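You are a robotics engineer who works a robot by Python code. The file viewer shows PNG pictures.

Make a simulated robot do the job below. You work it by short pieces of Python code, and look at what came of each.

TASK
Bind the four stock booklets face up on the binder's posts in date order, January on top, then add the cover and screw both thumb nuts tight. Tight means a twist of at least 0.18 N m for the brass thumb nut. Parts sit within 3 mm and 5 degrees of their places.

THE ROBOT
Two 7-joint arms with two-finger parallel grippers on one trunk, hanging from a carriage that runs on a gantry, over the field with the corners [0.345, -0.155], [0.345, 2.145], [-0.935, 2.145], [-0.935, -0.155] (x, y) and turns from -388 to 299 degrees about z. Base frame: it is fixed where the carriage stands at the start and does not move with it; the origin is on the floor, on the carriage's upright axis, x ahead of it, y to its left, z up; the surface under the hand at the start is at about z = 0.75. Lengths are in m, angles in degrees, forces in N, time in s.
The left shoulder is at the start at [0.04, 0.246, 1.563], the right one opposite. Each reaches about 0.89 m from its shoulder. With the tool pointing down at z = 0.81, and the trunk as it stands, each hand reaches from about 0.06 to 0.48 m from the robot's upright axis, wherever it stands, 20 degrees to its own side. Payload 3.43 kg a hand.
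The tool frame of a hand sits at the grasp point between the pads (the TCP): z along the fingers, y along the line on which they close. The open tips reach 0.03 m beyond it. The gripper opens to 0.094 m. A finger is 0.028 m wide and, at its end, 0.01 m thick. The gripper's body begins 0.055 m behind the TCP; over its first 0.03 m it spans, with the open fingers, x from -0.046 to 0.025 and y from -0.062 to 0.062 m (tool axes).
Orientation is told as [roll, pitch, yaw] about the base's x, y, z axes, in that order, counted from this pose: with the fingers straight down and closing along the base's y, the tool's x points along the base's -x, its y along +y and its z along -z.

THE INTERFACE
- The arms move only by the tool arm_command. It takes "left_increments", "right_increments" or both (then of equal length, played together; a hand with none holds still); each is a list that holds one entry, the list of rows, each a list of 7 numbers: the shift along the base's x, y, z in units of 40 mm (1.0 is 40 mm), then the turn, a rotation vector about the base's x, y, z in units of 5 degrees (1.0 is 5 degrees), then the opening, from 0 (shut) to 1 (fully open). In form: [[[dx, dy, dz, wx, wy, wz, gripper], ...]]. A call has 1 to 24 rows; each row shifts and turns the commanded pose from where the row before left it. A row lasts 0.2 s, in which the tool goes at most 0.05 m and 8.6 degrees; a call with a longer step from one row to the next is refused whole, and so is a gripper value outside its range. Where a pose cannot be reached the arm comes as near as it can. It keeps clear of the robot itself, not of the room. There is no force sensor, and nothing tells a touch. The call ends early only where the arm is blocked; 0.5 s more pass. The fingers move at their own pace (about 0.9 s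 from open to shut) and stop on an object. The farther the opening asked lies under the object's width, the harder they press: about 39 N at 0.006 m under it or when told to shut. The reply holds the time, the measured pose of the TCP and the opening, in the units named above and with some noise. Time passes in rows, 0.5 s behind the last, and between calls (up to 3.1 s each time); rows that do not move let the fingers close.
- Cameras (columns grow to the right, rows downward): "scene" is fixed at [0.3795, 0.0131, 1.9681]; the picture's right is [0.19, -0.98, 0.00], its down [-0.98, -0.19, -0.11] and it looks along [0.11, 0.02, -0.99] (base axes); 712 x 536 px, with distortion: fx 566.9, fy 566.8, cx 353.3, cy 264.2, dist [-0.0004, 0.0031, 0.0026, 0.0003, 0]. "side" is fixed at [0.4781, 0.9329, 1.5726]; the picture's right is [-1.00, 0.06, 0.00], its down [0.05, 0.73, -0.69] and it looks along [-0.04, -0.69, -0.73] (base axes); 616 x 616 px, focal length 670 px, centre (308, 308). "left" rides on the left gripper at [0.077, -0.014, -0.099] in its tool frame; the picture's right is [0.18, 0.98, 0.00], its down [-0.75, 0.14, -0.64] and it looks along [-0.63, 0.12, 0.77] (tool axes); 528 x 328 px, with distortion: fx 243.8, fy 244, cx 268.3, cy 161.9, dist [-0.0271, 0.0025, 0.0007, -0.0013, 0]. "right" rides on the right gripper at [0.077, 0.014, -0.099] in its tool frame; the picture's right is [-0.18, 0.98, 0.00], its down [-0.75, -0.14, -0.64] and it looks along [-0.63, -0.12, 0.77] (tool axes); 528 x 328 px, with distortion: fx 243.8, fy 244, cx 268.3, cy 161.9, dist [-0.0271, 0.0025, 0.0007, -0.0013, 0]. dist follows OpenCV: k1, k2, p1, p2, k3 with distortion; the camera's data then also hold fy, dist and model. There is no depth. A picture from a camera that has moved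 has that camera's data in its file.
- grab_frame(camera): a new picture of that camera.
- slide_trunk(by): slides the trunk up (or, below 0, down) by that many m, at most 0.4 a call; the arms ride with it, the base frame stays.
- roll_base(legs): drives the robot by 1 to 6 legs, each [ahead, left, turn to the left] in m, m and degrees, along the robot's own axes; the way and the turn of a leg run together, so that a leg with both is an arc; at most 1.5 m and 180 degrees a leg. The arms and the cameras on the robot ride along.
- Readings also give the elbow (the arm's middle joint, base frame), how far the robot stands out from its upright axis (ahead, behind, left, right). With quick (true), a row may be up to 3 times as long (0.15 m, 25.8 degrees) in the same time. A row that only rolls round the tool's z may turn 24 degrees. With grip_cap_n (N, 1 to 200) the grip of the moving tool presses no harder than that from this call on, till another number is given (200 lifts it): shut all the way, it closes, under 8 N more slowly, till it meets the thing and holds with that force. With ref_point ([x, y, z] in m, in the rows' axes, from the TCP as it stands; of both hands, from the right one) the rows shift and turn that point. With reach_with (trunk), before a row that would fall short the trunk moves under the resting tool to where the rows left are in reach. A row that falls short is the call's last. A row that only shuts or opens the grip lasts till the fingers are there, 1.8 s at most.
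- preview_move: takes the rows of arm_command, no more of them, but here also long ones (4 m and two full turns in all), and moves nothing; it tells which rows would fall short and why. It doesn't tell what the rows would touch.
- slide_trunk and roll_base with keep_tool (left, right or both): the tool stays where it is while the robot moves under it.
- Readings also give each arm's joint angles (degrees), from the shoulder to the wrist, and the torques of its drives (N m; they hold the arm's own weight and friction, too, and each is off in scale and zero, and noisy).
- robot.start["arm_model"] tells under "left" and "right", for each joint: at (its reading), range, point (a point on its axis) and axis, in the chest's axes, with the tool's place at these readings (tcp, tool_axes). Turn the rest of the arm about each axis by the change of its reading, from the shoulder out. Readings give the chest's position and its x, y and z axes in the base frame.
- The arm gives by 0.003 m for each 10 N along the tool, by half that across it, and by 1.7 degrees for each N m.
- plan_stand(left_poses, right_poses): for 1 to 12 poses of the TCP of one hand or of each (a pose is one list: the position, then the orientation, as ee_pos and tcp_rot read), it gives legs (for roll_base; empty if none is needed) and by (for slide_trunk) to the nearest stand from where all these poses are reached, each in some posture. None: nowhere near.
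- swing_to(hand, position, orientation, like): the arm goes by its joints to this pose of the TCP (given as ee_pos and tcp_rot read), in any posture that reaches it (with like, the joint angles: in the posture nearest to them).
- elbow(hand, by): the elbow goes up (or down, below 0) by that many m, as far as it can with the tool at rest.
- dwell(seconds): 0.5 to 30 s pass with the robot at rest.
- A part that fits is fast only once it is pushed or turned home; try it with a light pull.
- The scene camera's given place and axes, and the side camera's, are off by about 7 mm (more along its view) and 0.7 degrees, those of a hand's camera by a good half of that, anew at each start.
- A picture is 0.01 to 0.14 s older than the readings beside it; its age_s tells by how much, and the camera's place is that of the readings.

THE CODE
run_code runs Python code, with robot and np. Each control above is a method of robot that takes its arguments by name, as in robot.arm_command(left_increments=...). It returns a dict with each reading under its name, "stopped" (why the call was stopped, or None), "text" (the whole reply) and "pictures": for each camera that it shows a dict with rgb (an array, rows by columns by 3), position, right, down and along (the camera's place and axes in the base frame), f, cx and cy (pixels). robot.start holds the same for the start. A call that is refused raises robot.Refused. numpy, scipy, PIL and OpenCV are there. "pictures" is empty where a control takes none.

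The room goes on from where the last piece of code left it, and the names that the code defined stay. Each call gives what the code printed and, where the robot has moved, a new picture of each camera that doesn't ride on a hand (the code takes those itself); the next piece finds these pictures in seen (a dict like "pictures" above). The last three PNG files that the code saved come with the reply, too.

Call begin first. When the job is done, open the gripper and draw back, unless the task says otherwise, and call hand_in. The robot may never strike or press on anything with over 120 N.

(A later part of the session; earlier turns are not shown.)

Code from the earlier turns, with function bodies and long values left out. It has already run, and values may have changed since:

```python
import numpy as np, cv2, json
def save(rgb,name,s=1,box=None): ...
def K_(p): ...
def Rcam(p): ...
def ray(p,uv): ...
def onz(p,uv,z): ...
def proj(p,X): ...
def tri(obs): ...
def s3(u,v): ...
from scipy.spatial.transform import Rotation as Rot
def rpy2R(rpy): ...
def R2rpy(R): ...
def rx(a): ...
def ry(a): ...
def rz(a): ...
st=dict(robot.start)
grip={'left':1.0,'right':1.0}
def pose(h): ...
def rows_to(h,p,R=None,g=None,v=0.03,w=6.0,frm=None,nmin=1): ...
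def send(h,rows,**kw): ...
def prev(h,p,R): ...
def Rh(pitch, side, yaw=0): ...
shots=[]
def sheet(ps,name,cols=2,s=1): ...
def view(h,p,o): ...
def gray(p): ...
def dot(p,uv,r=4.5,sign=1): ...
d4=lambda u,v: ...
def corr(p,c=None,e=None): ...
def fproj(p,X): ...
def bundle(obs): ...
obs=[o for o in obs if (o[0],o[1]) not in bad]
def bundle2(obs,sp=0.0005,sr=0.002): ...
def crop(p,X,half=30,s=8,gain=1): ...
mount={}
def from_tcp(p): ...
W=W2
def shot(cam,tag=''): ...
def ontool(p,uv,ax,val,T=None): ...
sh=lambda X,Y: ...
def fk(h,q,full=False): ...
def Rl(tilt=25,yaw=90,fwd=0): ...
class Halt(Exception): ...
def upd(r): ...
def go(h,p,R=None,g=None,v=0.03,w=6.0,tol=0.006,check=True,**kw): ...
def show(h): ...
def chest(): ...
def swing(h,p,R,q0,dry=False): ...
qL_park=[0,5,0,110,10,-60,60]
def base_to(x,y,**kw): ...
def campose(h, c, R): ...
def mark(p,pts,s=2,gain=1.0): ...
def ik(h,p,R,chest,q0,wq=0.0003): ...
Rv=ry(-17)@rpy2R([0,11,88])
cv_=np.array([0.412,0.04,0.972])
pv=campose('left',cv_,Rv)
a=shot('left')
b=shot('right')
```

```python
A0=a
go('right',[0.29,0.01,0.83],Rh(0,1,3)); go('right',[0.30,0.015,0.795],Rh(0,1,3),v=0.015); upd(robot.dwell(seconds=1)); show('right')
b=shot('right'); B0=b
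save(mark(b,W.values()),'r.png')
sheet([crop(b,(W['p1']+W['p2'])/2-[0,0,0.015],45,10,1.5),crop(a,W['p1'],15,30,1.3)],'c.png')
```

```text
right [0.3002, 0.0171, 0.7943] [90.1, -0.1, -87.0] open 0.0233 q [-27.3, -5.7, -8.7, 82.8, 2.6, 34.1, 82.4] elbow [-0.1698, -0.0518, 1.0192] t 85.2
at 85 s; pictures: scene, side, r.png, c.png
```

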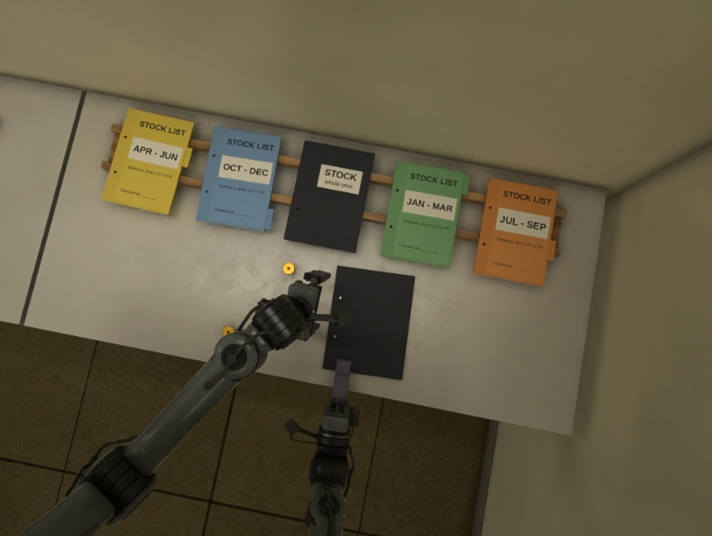

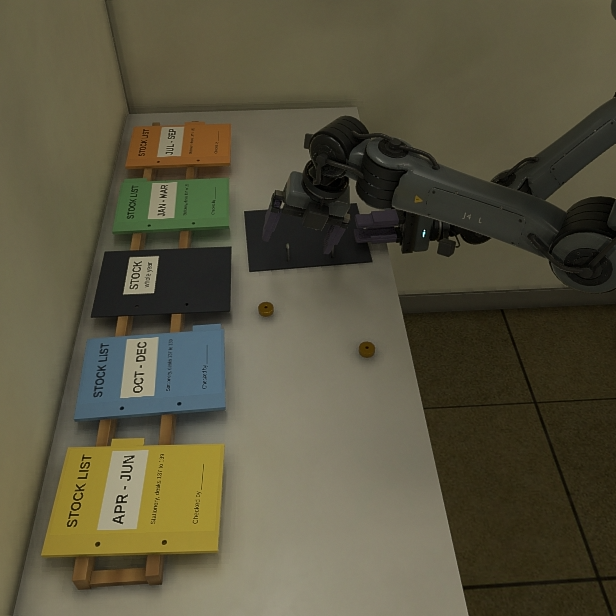

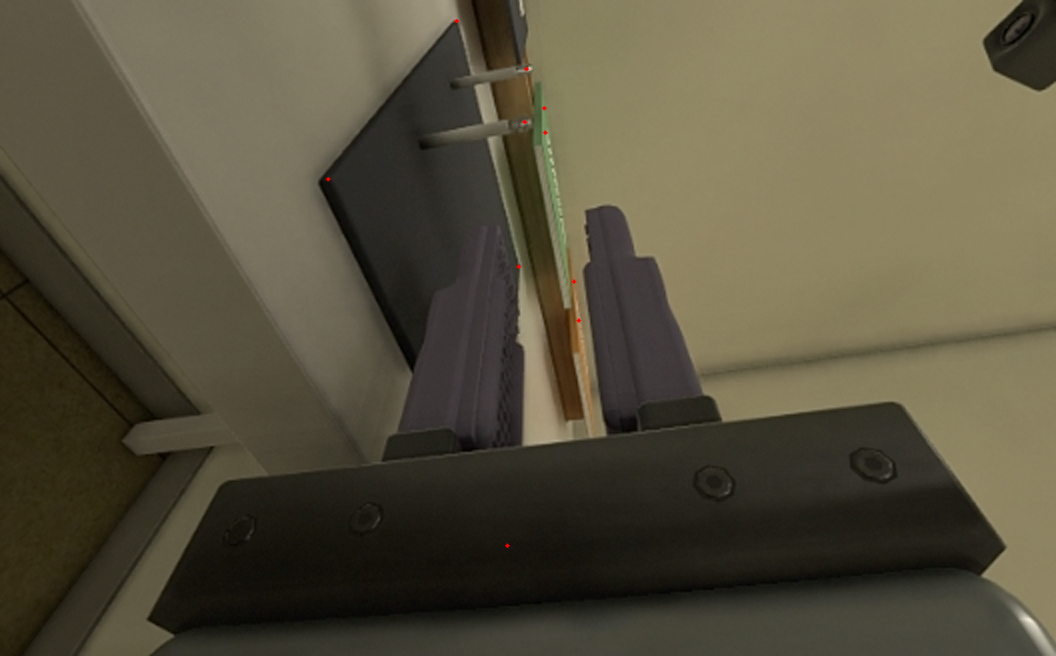

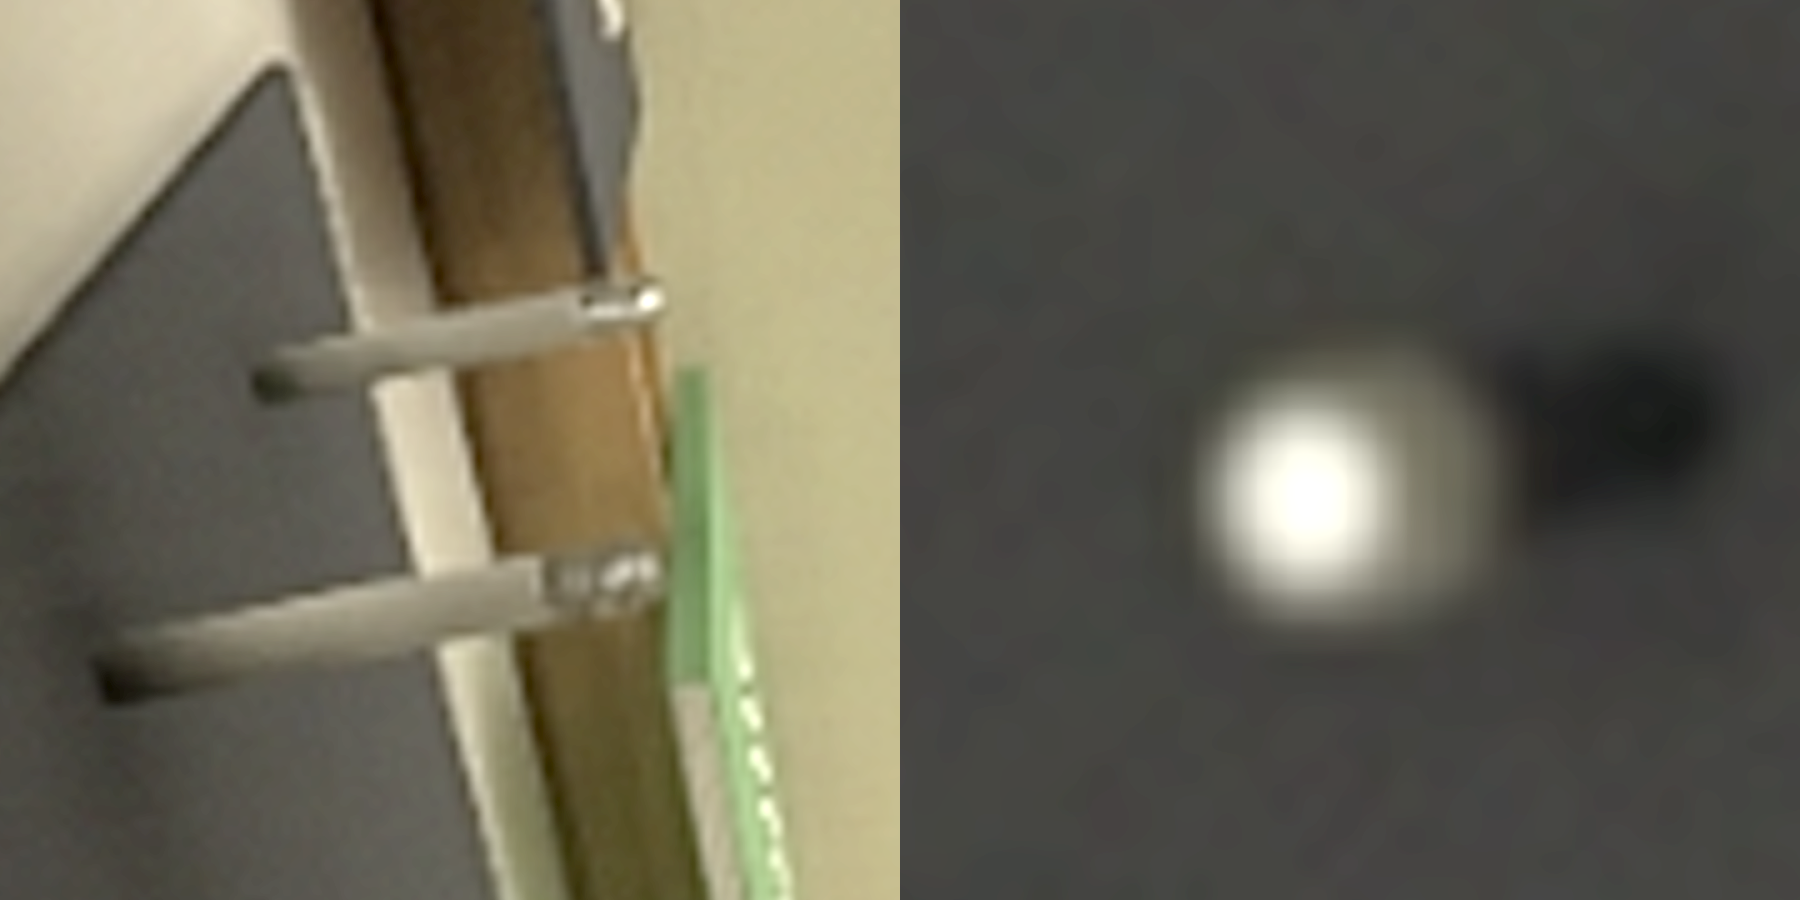

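```python
def cropm(p,X,half=12,s=14,gain=1.5,label=''):
    im=crop(p,X,half,s,gain).copy(); c=int(half*s)
    for k in range(-half,half+1,2):
        cv2.line(im,(c+k*s,0),(c+k*s,8 if k else 20),(255,0,0),1); cv2.line(im,(0,c+k*s),(8 if k else 20,c+k*s),(255,0,0),1)
    cv2.drawMarker(im,(c,c),(255,0,0),cv2.MARKER_CROSS,10,1); cv2.putText(im,label,(25,30),0,0.6,(255,255,0),1); return im
B1=shots[B0['id']-1]; print(B0['id'],B1['id'],B1['cam'],A0['id'])
lst=[(B0,'NL'),(B0,'FL'),(B0,'FR'),(B0,'p2'),(B0,'p1'),(B1,'NR'),(B1,'FR'),(B1,'p2'),(B1,'gn'),(B1,'gf'),(A0,'FL'),(A0,'NL'),(A0,'p1'),(A0,'p2'),(A0,'nA')]
sheet([cropm(p,W[k],label='%d %s'%(p['id'],k)) for p,k in lst],'c.png',5)
```

```text
27 26 right 25
at 85 s; pictures: c.png
```

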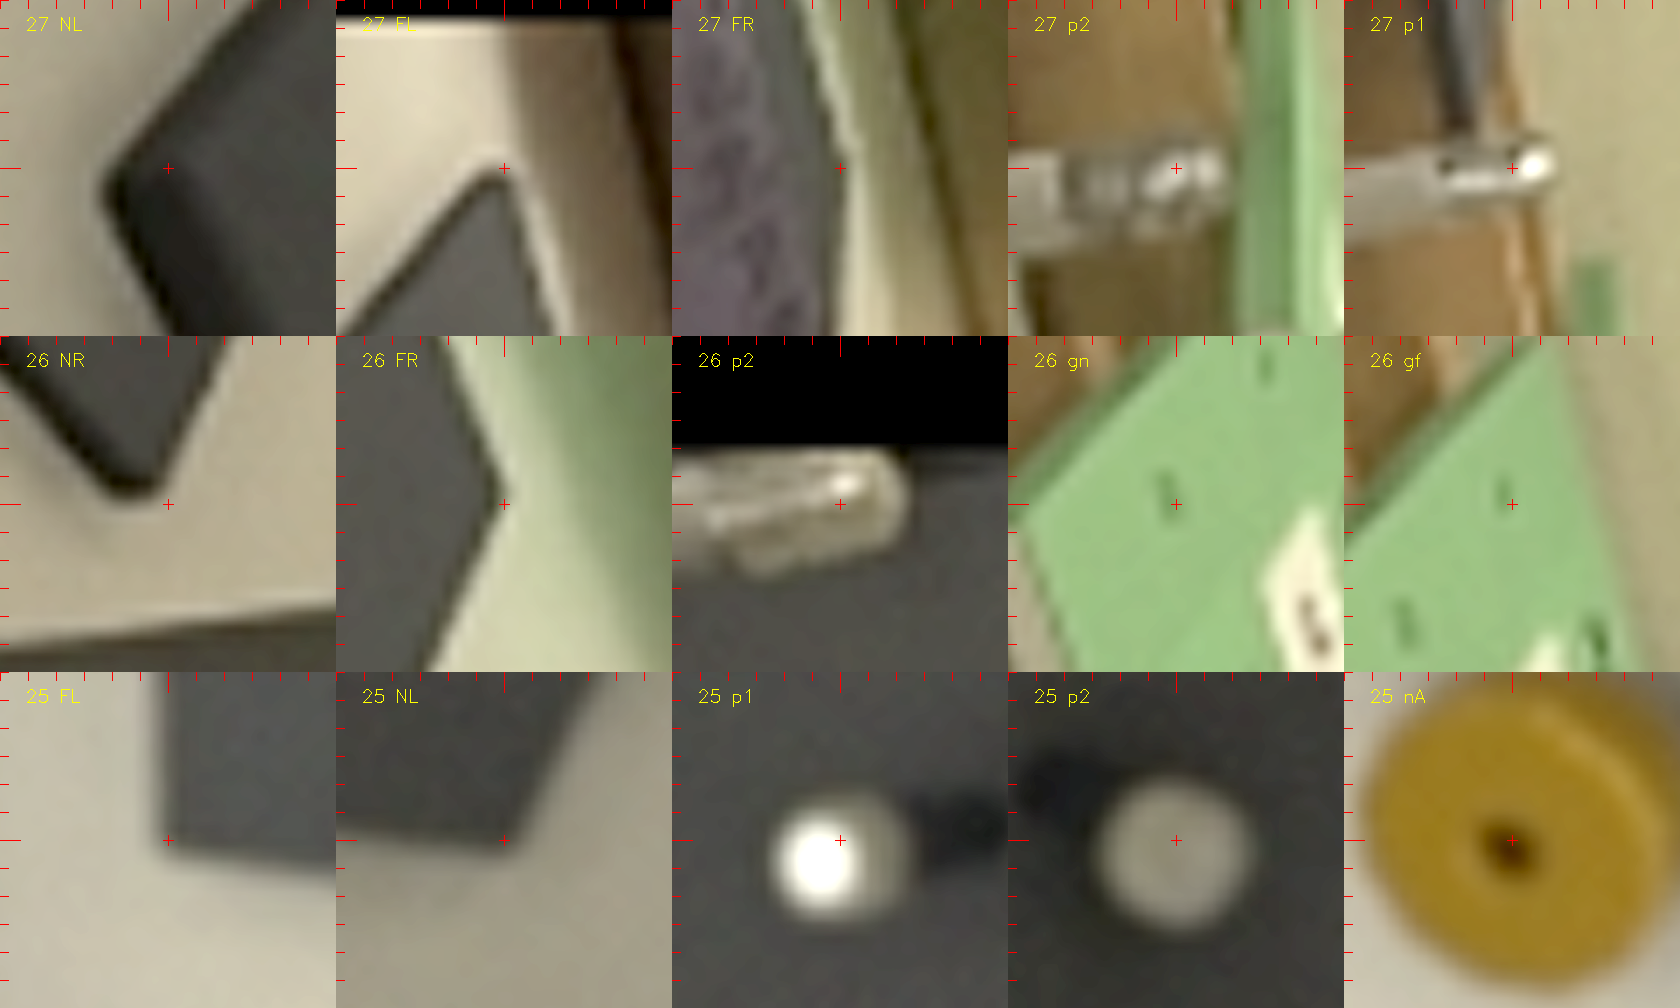

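```python
def addo(i,k,kref,du,dv,s=0.5): obs.append((i,k,fproj(corr(shots[i]),W[kref])[0]+[du,dv],s))
for i,k,du,dv in[(27,'NL',-1,-.5),(27,'FL',0,-.2),(27,'FR',.8,-.5),(26,'NR',-1,-.2),(26,'FR',.3,-.7),(26,'gn',-.7,-.7),(26,'gf',-.6,-.7),(25,'FL',-.6,1.3),(25,'NL',1,1.2)]: addo(i,k,k,du,dv)
for i,k,du,dv in[(27,'2',3.2,0),(27,'1',2.8,-.6),(25,'1',-1.3,1.5),(25,'2',.7,1.3),(26,'2',3.2,-.9)]: addo(i,'t'+k,'p'+k,du,dv)
for k in('nA','cn','cf'): obs.append((25,k,dot(A0,fproj(corr(A0),W[k])[0]),0.3))
W=bundle2(obs)
for k,v in W.items(): print(k,v)
def park_left():
    p,R=fk('left',qL_park); p0,Ra=pose('left')
    if np.linalg.norm(p+chest()-p0)<0.02: return
    go('left',p0+[0,0.05,0.03],Ra); swing('left',p+chest(),R,qL_park)
park_left()
go('right',[0.30,0.0,0.87],Rh(0,1,3)); go('right',[0.42,-0.03,0.88],Rh(14,1,1.9)); show('right')
base_to(-0.04,0.53); show('right')
```

```text
left [ 0.9656 -2.7796 -1.1879] [ 0.206  0.239 -0.032] sd [0.414  0.6132 0.5868]
right [-3.324  -0.7519  2.4547] [ 0.1926 -0.053   0.1995] sd [0.4878 0.4688 0.5729]
scene [ 2.7498 -4.5665  2.3173] [ 0.6215  0.0152 -0.2073] sd [4.7653 6.3552 2.1754]
side [ 1.9909  5.2361 -1.0396] [-0.09    0.1651 -0.0004] sd [3.2784 2.7317 2.2991]
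pose err rms 0.23984186545068234 0.049225915580673824
rms 0.36127948395729315 []
FL [0.5228 0.0733 0.7532]
FR [ 0.5318 -0.0955  0.7537]
NL [0.3018 0.0614 0.7529]
NR [ 0.3115 -0.1084  0.7526]
bf [0.701  0.3783 0.7875]
bn [0.621  0.3756 0.7878]
cf [0.7029 0.1769 0.7834]
cn [0.6228 0.1769 0.7837]
gf [ 0.7015 -0.0222  0.7876]
gn [ 0.6216 -0.0235  0.7877]
nA [0.4951 0.1733 0.7645]
nB [0.3387 0.2706 0.7641]
of [ 0.7025 -0.2228  0.7876]
on [ 0.6223 -0.2224  0.7885]
p1 [0.4532 0.0518 0.791 ]
p2 [0.3736 0.0476 0.7914]
t1 [0.4533 0.0518 0.7938]
t2 [0.3737 0.0472 0.7939]
yf [0.7054 0.5754 0.7874]
yn [0.6257 0.5781 0.787 ]
left ik [  0.   5.   0. 110.  10. -60.  60.] 0.0 elbow [-0.01  0.43  0.99]
left [0.482, 0.4676, 0.9684] [-45.9, -24.0, 79.0] open 0.094 q [-0.1, 6.0, -0.1, 110.2, 8.5, -60.2, 62.2] elbow [-0.0114, 0.4406, 0.9964] t 87.9
right [0.4188, -0.03, 0.882] [76.0, -0.1, -88.2] open 0.0233 q [-18.5, -4.5, -4.9, 101.6, 2.9, -7.2, 84.2] elbow [-0.1203, -0.0621, 1.0012] t 90.4
base [-0.0365, 0.5297, -0.0] [-0.0375  0.5276  1.3303] [0.625, 0.096, 0.347, 0.309]
right [0.4641, 0.3411, 0.8815] [76.1, -0.1, -88.2] open 0.0233 q [-18.5, -4.5, -4.9, 101.4, 2.9, -6.9, 84.2] elbow [-0.0737, 0.3115, 0.9962] t 92.8
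at 93 s; pictures: scene, side
```

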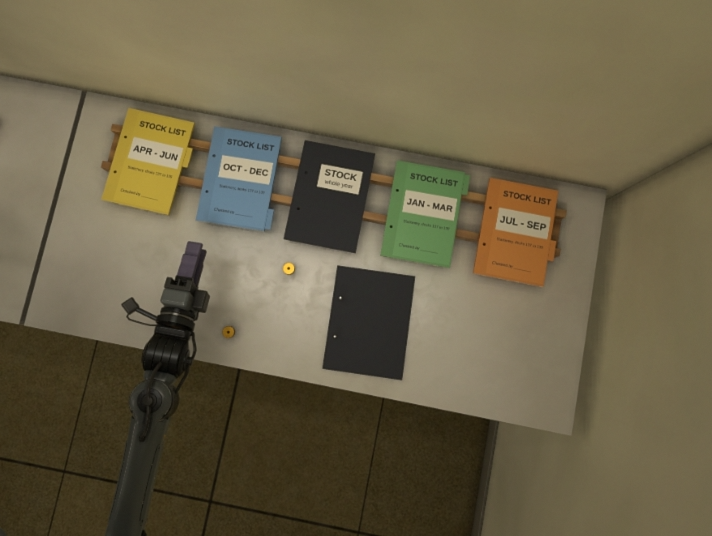

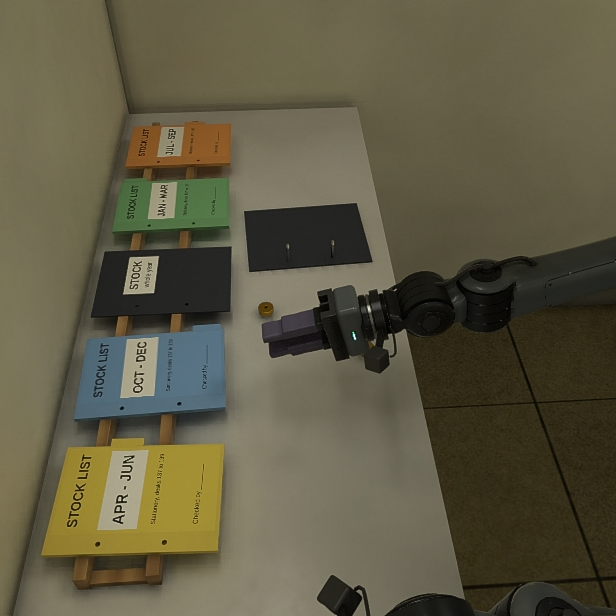

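```python
def meas(h,n=2):
    P=[pose(h)]
    for _ in range(n-1): upd(robot.dwell(seconds=0.5)); P.append(pose(h))
    return np.mean([p for p,_ in P],0),Rot.from_matrix([R for _,R in P]).mean().as_matrix()
def fine(h,p,R,tol=0.0005,atol=0.2,it=4,**kw):
    for i in range(it+1):
        m=meas(h); e=np.array(p)-m[0]; a=np.degrees(Rot.from_matrix(R@m[1].T).magnitude())
        if (np.abs(e).max()<tol and a<atol) or i==it: break
        if np.linalg.norm(e)>0.006: raise Halt('fine: too far %s'%e)
        send(h,rows_to(h,p,R,frm=m),**kw)
    print('fine',i,(e*1e3).round(1),round(a,2))
def bframe(c):
    n,f=W[c+'n'],W[c+'f']; yaw=np.degrees(np.arctan2(f[1]-n[1],f[0]-n[0])); return (n+f)/2-rz(yaw)@[0.04,0,0],yaw
def bpt(c,u,v,z):
    o,yaw=bframe(c); p=o+rz(yaw)@[u,v,0]; p[2]=z; return p
def outline(c,z0,z1,u0=-0.065,u1=0.145,v0=0.012,v1=-0.136):
    return [bpt(c,u0,v,z) for v in np.linspace(v0,v1,8) for z in(z0,z1)]+[bpt(c,u1,v0,z1),bpt(c,u1,v1,z1)]
c='b'; o,yaw=bframe(c); print(o,yaw); vg=-0.04
Rg=Rh(14,1,yaw)
go('right',bpt(c,-0.108,vg,0.82),Rg); go('right',bpt(c,-0.105,vg,0.792),Rg,v=0.012); fine('right',bpt(c,-0.105,vg,0.7895),Rg); show('right')
b=shot('right'); save(mark(b,outline(c,0.7805,0.7876),3,1.3),'r.png')
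d=shot('side'); save(crop(d,pose('right')[0],90,5,1.5),'d.png')
```

```text
[0.621  0.3756 0.7876] 1.9215345502982395
fine 4 [-0.1  1.   2.3] 0.22
right [0.5175, 0.3311, 0.7872] [76.1, -0.1, -88.2] open 0.0233 q [-4.7, -3.6, -2.0, 73.7, 0.9, 7.1, 86.4] elbow [0.0047, 0.307, 0.9888] t 100.5
at 100 s; pictures: scene, side, r.png, d.png
```

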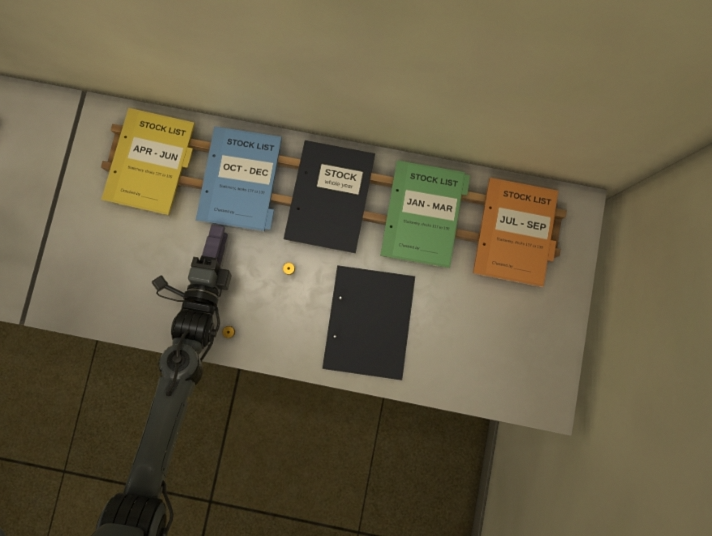

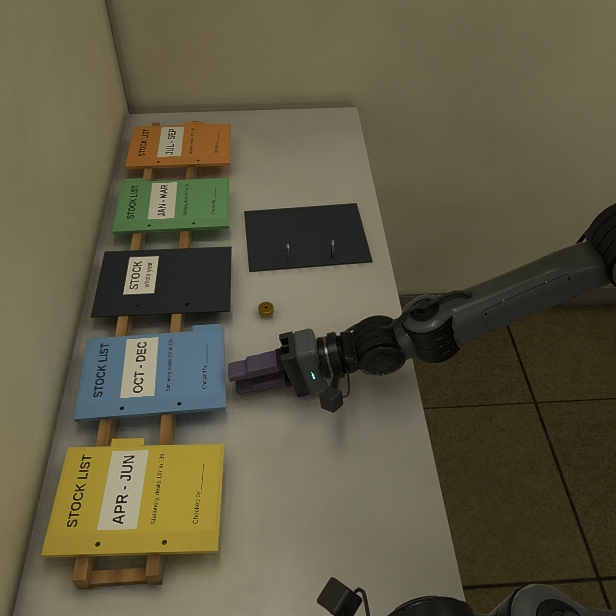

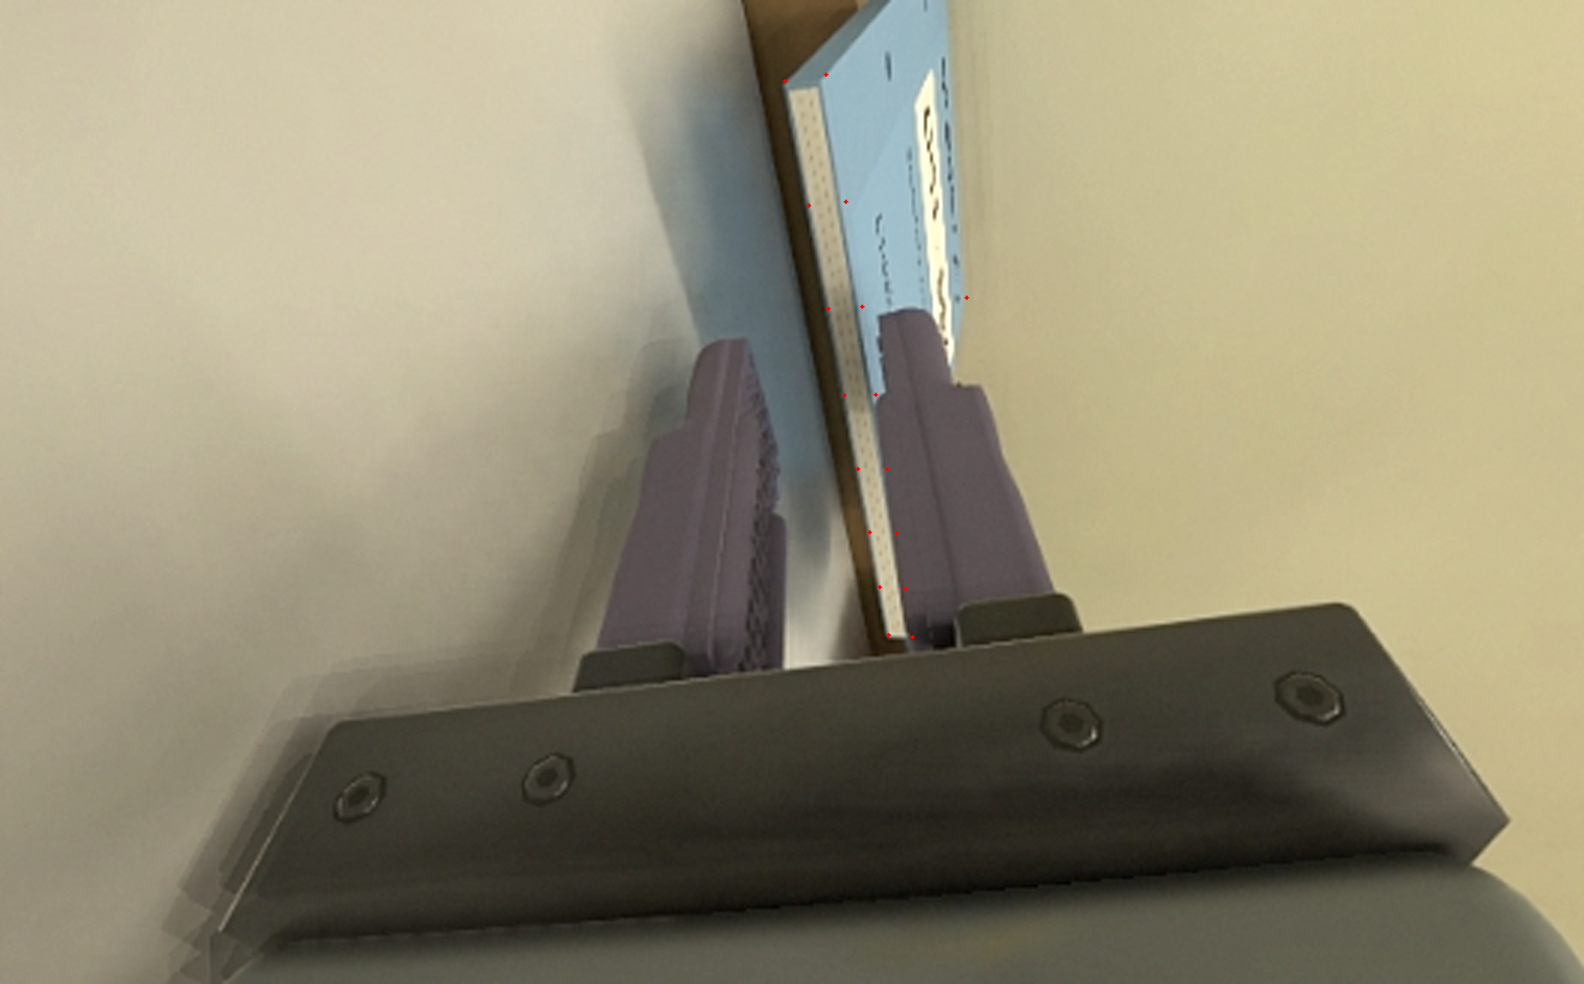

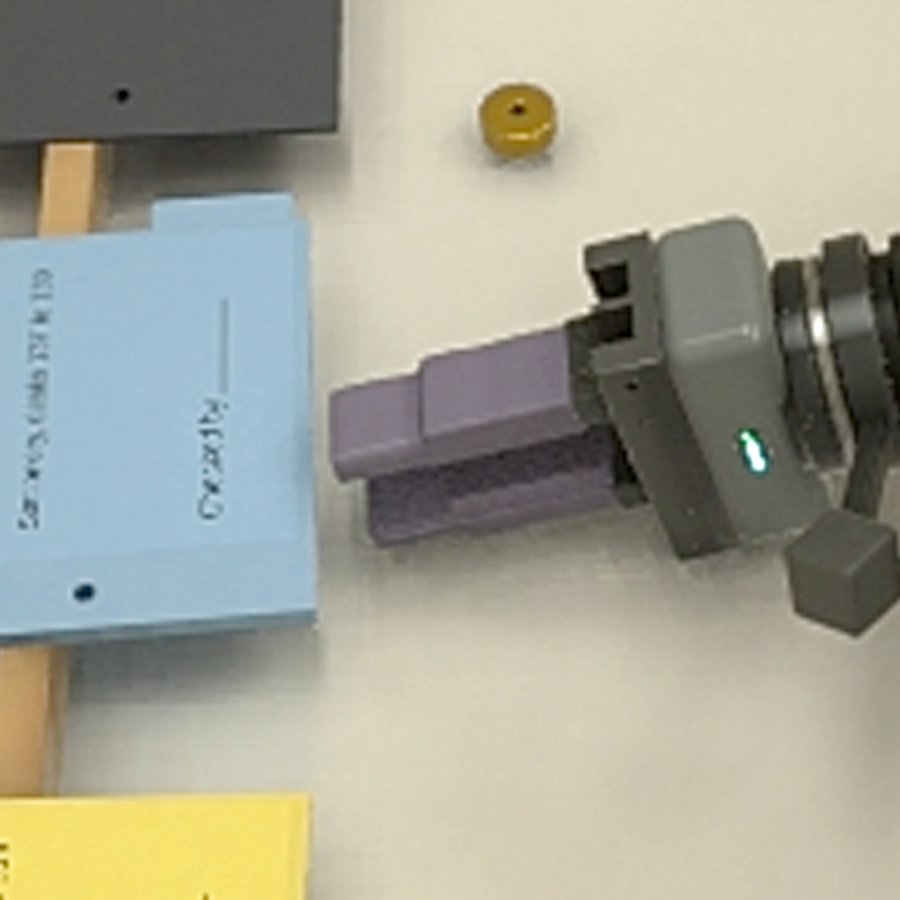

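```python
def step(h,d,rv=(0,0,0),n=1,g=None,hold=0,**kw):
    g=grip[h] if g is None else g
    rows=[list(np.array(d,float)/n/0.04)+list(np.array(rv,float)/n/5)+[g]]*n+[[0]*6+[g]]*hold
    return send(h,rows,**kw)
p0=pose('right')[0]; cum=np.zeros(3)
def rep(t): print(t,'cmd',(cum*1e3).round(1),'meas',((pose('right')[0]-p0)*1e3).round(1),st['right_tcp_rot'],'chest',((chest()-[-0.0375,0.5276,1.33])*1e3).round(1))
for d in[(-10,0,15),(0,0,0),(0,0,0),(0,0,1),(0,0,1),(0,0,1),(0,0,-1),(0,0,-1),(0,0,-1),(0,1,0),(0,1,0),(0,-1,0),(0,-1,0),(1,0,0),(1,0,0),(-1,0,0),(-1,0,0)]:
    d=np.array(d)*1e-3; cum+=d; step('right',d); rep('step '); upd(robot.dwell(seconds=1)); rep('  dwl')
```

```text
step  cmd [-10.   0.  15.] meas [-12.   -0.4  15.4] [76.1, -0.1, -88.2] chest [-0.8  3.   0.8]
  dwl cmd [-10.   0.  15.] meas [-11.7  -0.5  16.2] [76.1, -0.1, -88.2] chest [-0.7  3.   0.9]
step  cmd [-10.   0.  15.] meas [-11.7  -0.5  16.2] [76.1, -0.1, -88.2] chest [-0.7  3.   0.9]
  dwl cmd [-10.   0.  15.] meas [-11.7  -0.5  16.2] [76.1, -0.1, -88.2] chest [-0.7  3.   0.9]
step  cmd [-10.   0.  15.] meas [-11.7  -0.5  16.2] [76.1, -0.1, -88.2] chest [-0.7  3.   0.9]
  dwl cmd [-10.   0.  15.] meas [-11.7  -0.5  16.2] [76.1, -0.1, -88.2] chest [-0.7  3.   0.9]
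step  cmd [-10.   0.  16.] meas [-11.7  -1.   16.7] [76.1, -0.1, -88.2] chest [-0.7  3.   0.9]
  dwl cmd [-10.   0.  16.] meas [-10.6   0.4  16.3] [76.2, 0.0, -88.1] chest [-0.7  3.   0.9]
step  cmd [-10.   0.  17.] meas [-9.9  0.  17.9] [76.2, 0.0, -88.1] chest [-0.7  3.   0.9]
  dwl cmd [-10.   0.  17.] meas [-10.    0.   17.8] [76.0, -0.1, -88.3] chest [-0.7  3.   0.9]
step  cmd [-10.   0.  18.] meas [-10.9   0.5  18.8] [76.3, -0.1, -88.1] chest [-0.7  3.   0.9]
  dwl cmd [-10.   0.  18.] meas [-11.    0.5  18.6] [76.1, -0.1, -88.3] chest [-0.7  3.   0.9]
step  cmd [-10.   0.  17.] meas [-12.1   0.1  17.3] [76.1, -0.1, -88.3] chest [-0.7  3.   0.9]
  dwl cmd [-10.   0.  17.] meas [-12.    0.1  17.5] [76.2, 0.0, -88.2] chest [-0.7  3.   0.9]
step  cmd [-10.   0.  16.] meas [-11.1  -0.2  16.2] [76.1, -0.1, -88.2] chest [-0.7  3.   0.9]
  dwl cmd [-10.   0.  16.] meas [-11.   -0.2  16.3] [76.1, -0.1, -88.2] chest [-0.7  3.   0.9]
step  cmd [-10.   0.  15.] meas [-10.6  -0.5  14.9] [76.1, -0.1, -88.2] chest [-0.7  3.   0.9]
  dwl cmd [-10.   0.  15.] meas [-10.5  -0.6  15. ] [76.1, -0.1, -88.2] chest [-0.7  3.   0.9]
step  cmd [-10.   1.  15.] meas [-10.7   1.3  15.6] [76.2, -0.1, -88.1] chest [-0.6  3.1  0.9]
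  dwl cmd [-10.   1.  15.] meas [-10.9   1.2  15.5] [76.0, -0.1, -88.2] chest [-0.7  3.   0.9]
step  cmd [-10.   2.  15.] meas [-9.6  2.2 15.6] [76.1, -0.1, -88.2] chest [-0.7  3.   0.9]
  dwl cmd [-10.   2.  15.] meas [-9.6  2.2 15.5] [76.0, -0.1, -88.2] chest [-0.7  3.   0.9]
step  cmd [-10.   1.  15.] meas [-10.2   1.7  15.3] [76.1, -0.2, -88.3] chest [-0.7  3.   0.9]
  dwl cmd [-10.   1.  15.] meas [-10.1   1.7  15.3] [76.1, 0.0, -88.2] chest [-0.7  3.   0.9]
step  cmd [-10.   0.  15.] meas [-11.6   0.2  14.9] [76.1, 0.0, -88.2] chest [-0.8  3.   0.9]
  dwl cmd [-10.   0.  15.] meas [-10.2   1.1  15.2] [76.3, -0.1, -88.2] chest [-0.7  3.   0.9]
step  cmd [-9.  0. 15.] meas [-9.2  0.  15.8] [76.3, -0.1, -88.2] chest [-0.6  3.   0.9]
  dwl cmd [-9.  0. 15.] meas [-9.5  0.  15.6] [76.1, -0.1, -88.2] chest [-0.7  3.   0.9]
step  cmd [-8.  0. 15.] meas [-7.9 -0.8 16.4] [76.3, -0.2, -88.2] chest [-0.7  3.   0.9]
  dwl cmd [-8.  0. 15.] meas [-8.1 -0.8 16.2] [76.1, -0.1, -88.2] chest [-0.7  3.   0.9]
step  cmd [-9.  0. 15.] meas [-9.9  1.3 15.1] [76.1, -0.1, -88.2] chest [-0.8  3.1  0.9]
  dwl cmd [-9.  0. 15.] meas [-9.5  1.3 15.4] [76.1, -0.1, -88.3] chest [-0.7  3.   0.9]
step  cmd [-10.   0.  15.] meas [-10.    1.   14.9] [76.2, -0.1, -88.2] chest [-0.8  3.   0.9]
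  dwl cmd [-10.   0.  15.] meas [-9.8  1.  15.1] [76.1, -0.1, -88.2] chest [-0.7  3.   0.9]
at 126 s; pictures: scene, side
```

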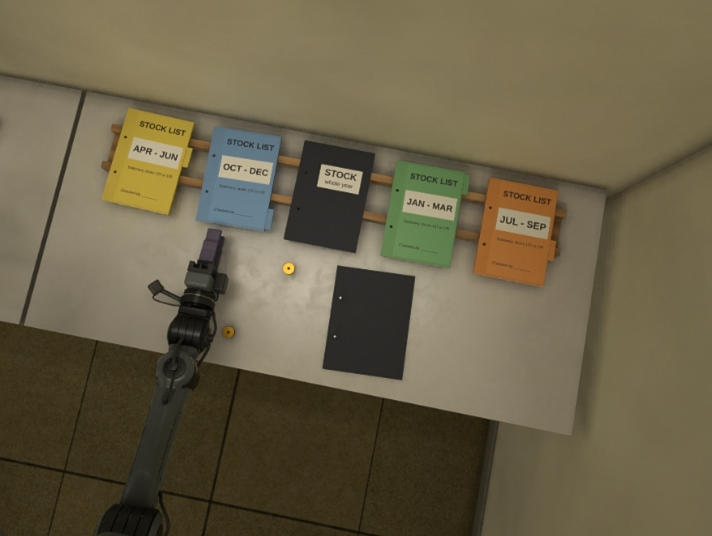

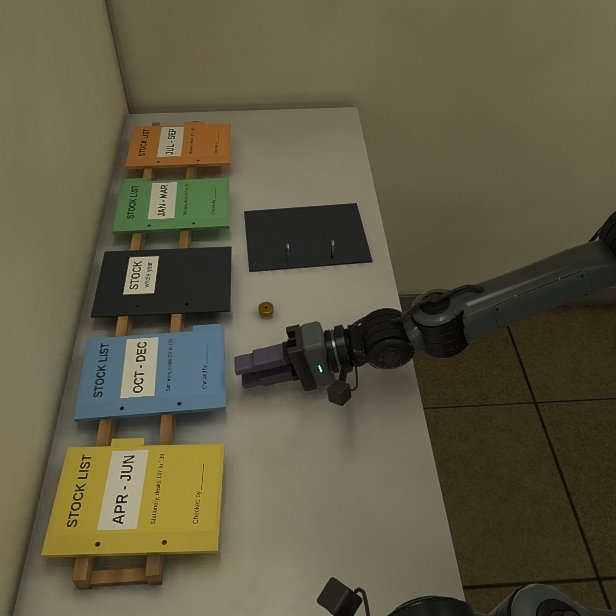

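```python
def track(p0,p1,uv,half=14):
    g0=gray(p0).astype(np.float32);g1=gray(p1).astype(np.float32)
    q,stt,err=cv2.calcOpticalFlowPyrLK(np.clip(g0*1.3,0,255).astype(np.uint8),np.clip(g1*1.3,0,255).astype(np.uint8),np.array([[uv]],np.float32),None,winSize=(2*half+1,2*half+1),maxLevel=1,criteria=(3,50,0.001))
    return q[0,0]
ref=shot('right'); X=bpt('b',-0.065,0.011,0.784); uv=fproj(corr(ref),X)[0]; print(uv)
J=np.stack([(fproj(corr(ref),X-e*1e-3)[0]-uv) for e in np.eye(3)],1); print(J)
p0=pose('right')[0]; cum=np.zeros(3)
for d in[(0,0,.5)]*4+[(0,0,-.5)]*4+[(0,.5,0)]*4+[(0,-.5,0)]*4:
    d=np.array(d)*1e-3; cum+=d; step('right',d); upd(robot.dwell(seconds=0.5)); s=shot('right')
    e=track(ref,s,uv)-uv
    print('cmd',(cum*1e3).round(1),'read',((pose('right')[0]-p0)*1e3).round(1),'seen y,z',np.linalg.solve(J[:,1:],e).round(2))
```

```text
[246.7669  29.8562]
[[-0.5563  0.4173 -1.6767]
 [ 0.4106  1.962   0.2688]]
cmd [0.  0.  0.5] read [ 0.   0.  -0.1] seen y,z [-0.03 -0.03]
cmd [0. 0. 1.] read [-0.3 -0.7  1.6] seen y,z [-0.1   0.82]
cmd [0.  0.  1.5] read [-0.2 -0.7  1.6] seen y,z [-0.    0.88]
cmd [0. 0. 2.] read [-1.9  0.1  2.4] seen y,z [0.03 1.76]
cmd [0.  0.  1.5] read [-1.9  0.1  2.4] seen y,z [0.04 1.83]
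cmd [0. 0. 1.] read [-1.2 -1.   1.8] seen y,z [0.06 0.83]
cmd [0.  0.  0.5] read [-1.2 -1.   1.7] seen y,z [-0.26  0.83]
cmd [0. 0. 0.] read [-1.5 -1.8 -0.1] seen y,z [-0.03 -0.13]
cmd [0.  0.5 0. ] read [-1.5 -1.8 -0.2] seen y,z [-0.1 -0.2]
cmd [0. 1. 0.] read [-0.4  1.  -0.2] seen y,z [ 0.89 -0.32]
cmd [0.  1.5 0. ] read [-0.3  0.9 -0.2] seen y,z [ 0.96 -0.28]
cmd [0. 2. 0.] read [-1.   1.1 -0.3] seen y,z [ 1.73 -0.41]
cmd [0.  1.5 0. ] read [ 0.1  0.2 -0.2] seen y,z [ 0.76 -0.31]
cmd [0. 1. 0.] read [ 0.   0.2 -0.2] seen y,z [ 0.91 -0.37]
cmd [0.  0.5 0. ] read [ 0.   0.2 -0.2] seen y,z [ 0.78 -0.32]
cmd [0. 0. 0.] read [ 0.6 -0.3 -0.6] seen y,z [-0.23 -0.26]
at 140 s; pictures: scene, side
```

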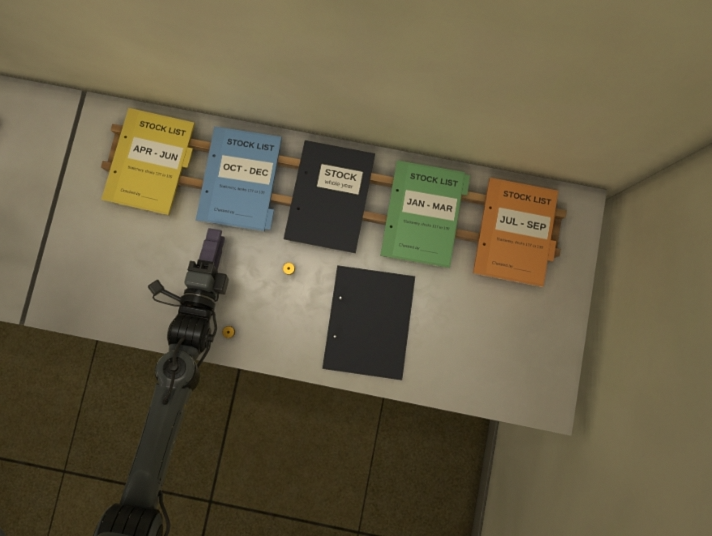

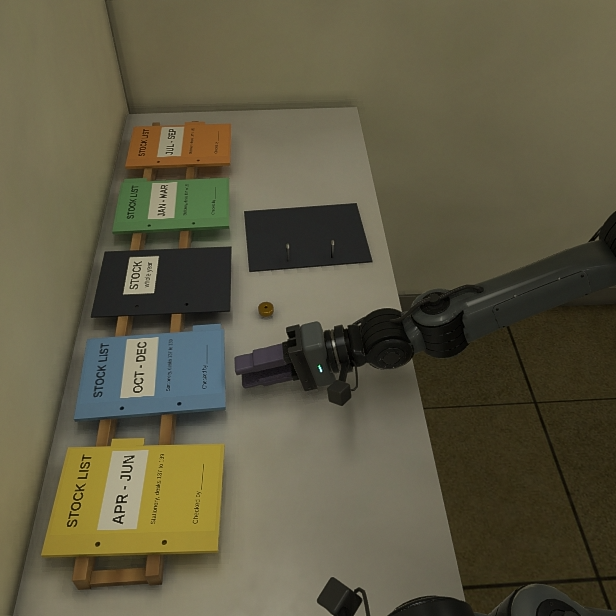

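```python
cmd={};cn={}
def reset(h=None):
    for k in([h] if h else['left','right']): cmd[k]=pose(k); cn[k]=1
reset()
def blend(h):
    p,R=pose(h);a,B=cmd[h]
    if np.linalg.norm(p-a)>0.005: print('  NOTE',h,'reading differs from command by',((p-a)*1e3).round(1)); return
    cn[h]=min(cn[h]+1,10);k=1/cn[h]
    cmd[h]=(a+(p-a)*k,Rot.from_rotvec(Rot.from_matrix(R@B.T).as_rotvec()*k).as_matrix()@B)
def send(h,rows,free=True,**kw):
    r=None
    for i in range(0,len(rows),24):
        part=[[float(x) for x in q] for q in rows[i:i+24]]
        r=robot.arm_command(**{h+'_increments':[part]},**kw)
        grip[h]=part[-1][6]
        try: upd(r)
        except Halt: reset(h); raise
        if 'out of reach' in r['text']: reset(h); raise Halt(r['text'])
        p,R=cmd[h]
        for q in part: p=p+np.array(q[:3])*0.04; R=Rot.from_rotvec(np.radians(np.array(q[3:6])*5)).as_matrix()@R
        cmd[h]=(p,R)
    if free and np.abs(np.array(rows)[:,:3].sum(0)).max()*0.04>0.001: blend(h)
    return r
def lag(h):
    p,R=pose(h);a,B=cmd[h]; return ((p-a)*1e3).round(1),np.degrees(Rot.from_matrix(R@B.T).as_rotvec()).round(1)
def go(h,p,R=None,g=None,v=0.03,w=6.0,check=True,free=True,hold=0,**kw):
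    if R is None: R=cmd[h][1]
    if check:
        t=prev(h,p,R)
        if 'every row is in reach' not in t: raise Halt('preview: '+t)
    rows=rows_to(h,p,R,g,v,w,frm=cmd[h]); rows+=[[0]*6+[rows[-1][6]]]*hold
    r=send(h,rows,free=free,**kw)
    if free and np.linalg.norm(pose(h)[0]-np.array(p))>0.006: raise Halt('off\n'+r['text'])
    return r
def settle(h,n=4,d=(0,0,0.002)):
    p,R=cmd[h]
    for i in range(n): go(h,p+np.array(d)*(1-i%2)*(1+i/4),R,check=False)
_swing=swing;_base=base_to
def swing(h,p,R,q0,dry=False):
    _swing(h,p,R,q0,dry)
    if not dry: cmd[h]=(np.array(p,float),R); cn[h]=2
def base_to(x,y,**kw): _base(x,y,**kw); reset()
def shot(cam,tag='',usecmd=False):
    p=dict(robot.grab_frame(camera=cam)['pictures'][cam]); p['cam']=cam;p['tag']=tag
    if cam in('left','right'):
        p['tcp']=(cmd[cam][0].copy(),pose(cam)[1]) if usecmd else pose(cam); from_tcp(p)
    p['id']=len(shots); shots.append(p); return p
settle('right',6)
go('right',bpt(c,-0.103,vg,0.789),Rg,v=0.006); print(lag('right'))
go('right',bpt(c,-0.086,vg,0.789),Rg,v=0.005); print(lag('right'))
b1=shot('right',usecmd=True)
go('right',bpt(c,-0.070,vg,0.789),Rg,v=0.005); print(lag('right'))
b=shot('right',usecmd=True); sheet([mark(b1,outline(c,0.781,0.787),2,1.3),mark(b,outline(c,0.781,0.787),2,1.3)],'r.png',1)
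d=shot('side'); save(crop(d,pose('right')[0],90,5,1.5),'d.png')
```

```text
(array([0.3, 0.2, 0.3]), array([-0.1, -0.1, -0.1]))
(array([-1.3,  0. , -0.1]), array([-0.1, -0.1, -0.1]))
(array([-0.9,  0.4, -0.6]), array([-0.1, -0.1, -0.1]))
at 147 s; pictures: scene, side, r.png, d.png
```

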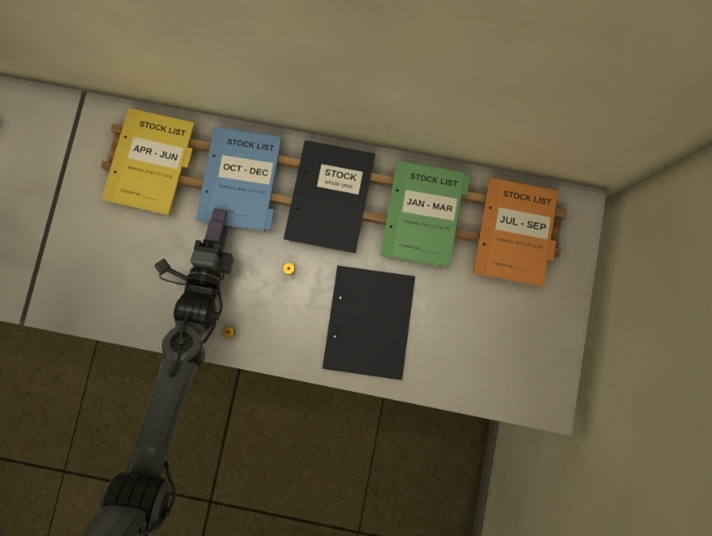

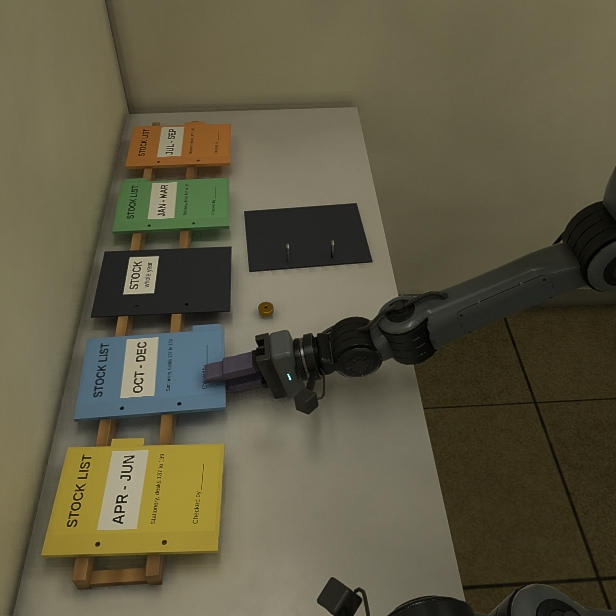

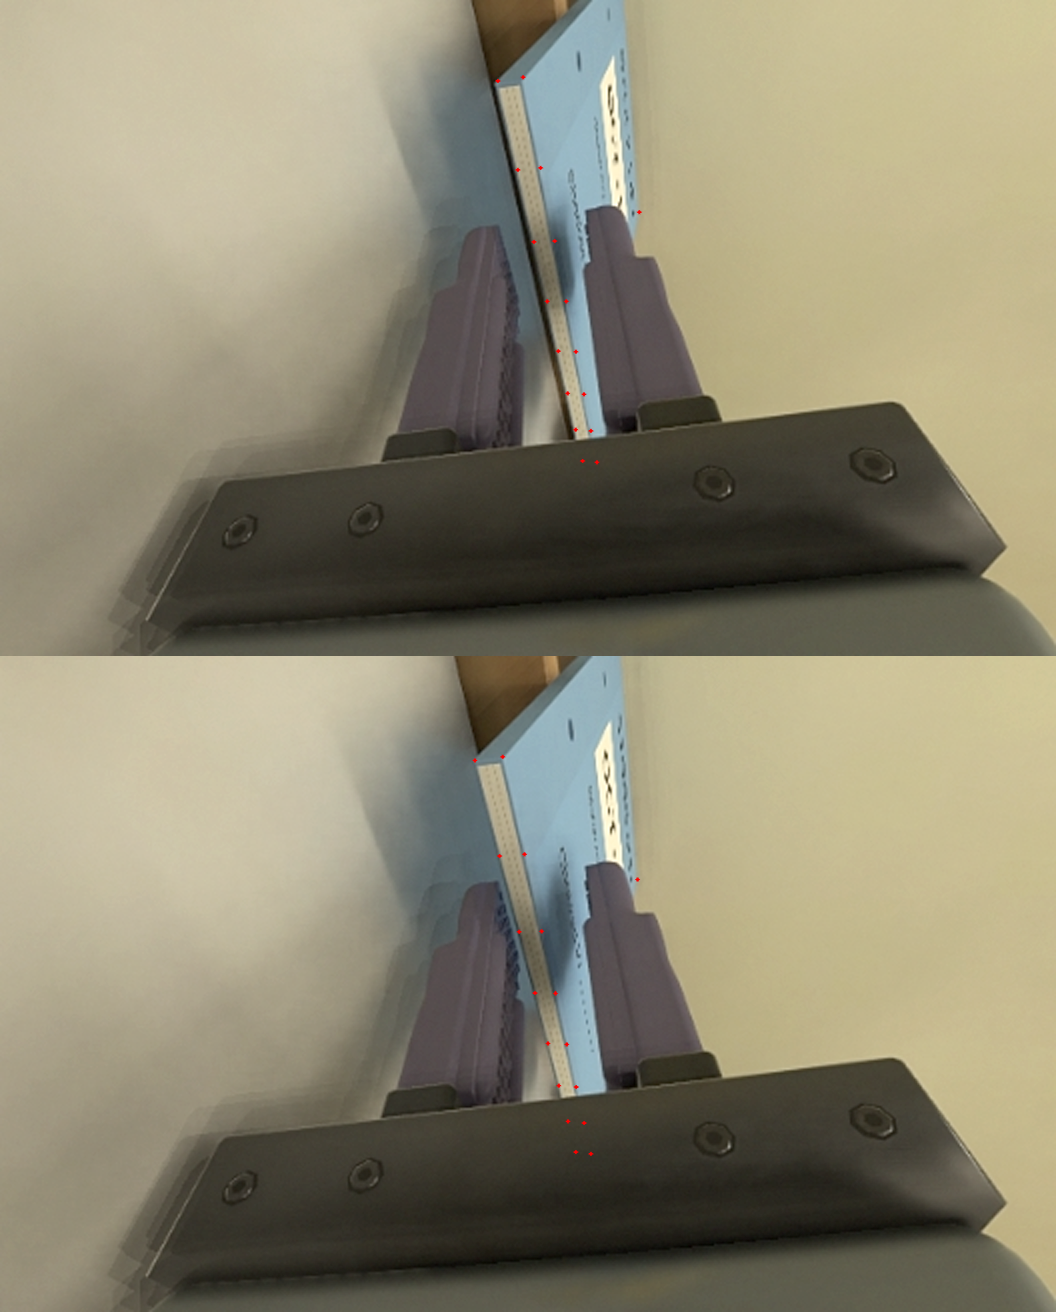

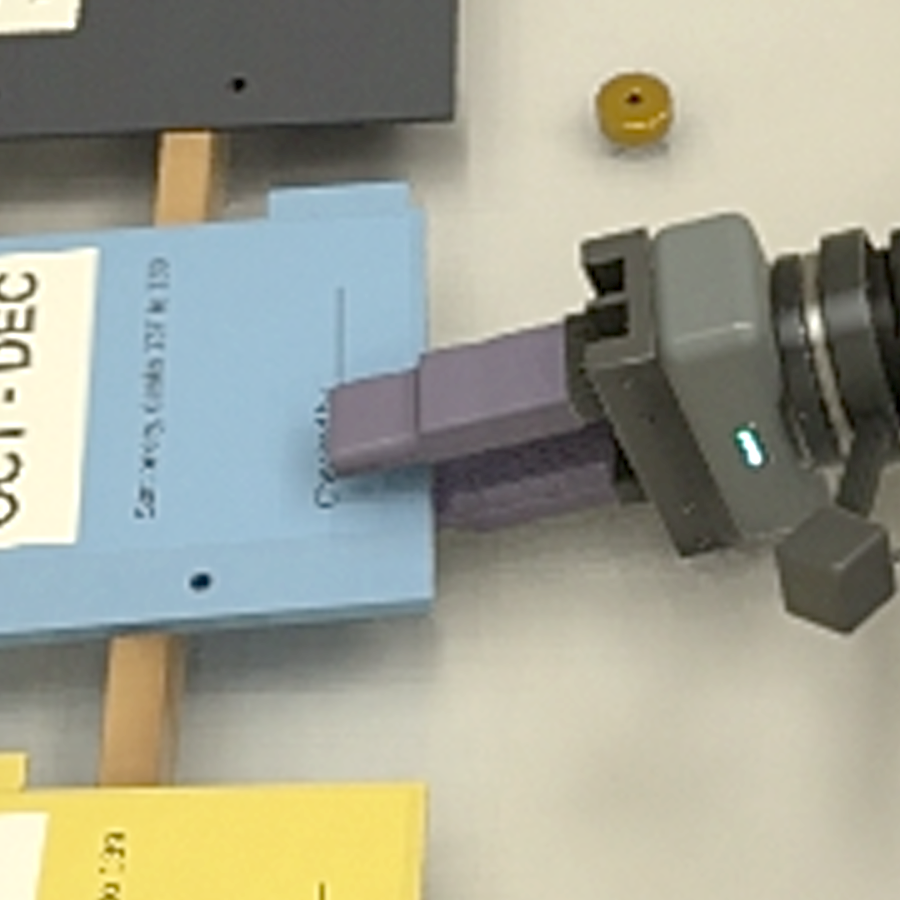

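```python
go('right',bpt(c,-0.069,vg,0.8012),Rh(6,1,yaw),v=0.003,w=2); print(lag('right'))
b1=shot('right',usecmd=True)
step('right',(0,0,0),g=0.0,hold=2); print(st['right_opening'],lag('right'))
b2=shot('right',usecmd=True)
go('right',bpt(c,-0.069,vg,0.815),Rh(4,1,yaw),v=0.004,w=1); go('right',bpt(c,-0.075,vg,0.85),Rh(0,1,yaw),v=0.01,w=1.5); print(st['right_opening'],lag('right'))
b=shot('right',usecmd=True); sheet([b1,b2,b],'r.png',2,1.5)
```

```text
(array([-0.4, -0.2, -0.2]), array([ 0.2,  0.1, -0. ]))
0.0063 (array([-0.5, -0.2,  0. ]), array([ 0.2, -0.1, -0. ]))
0.0063 (array([-1. ,  0.1, -0. ]), array([ 0.1, -0.1, -0.2]))
at 152 s; pictures: scene, side, r.png
```

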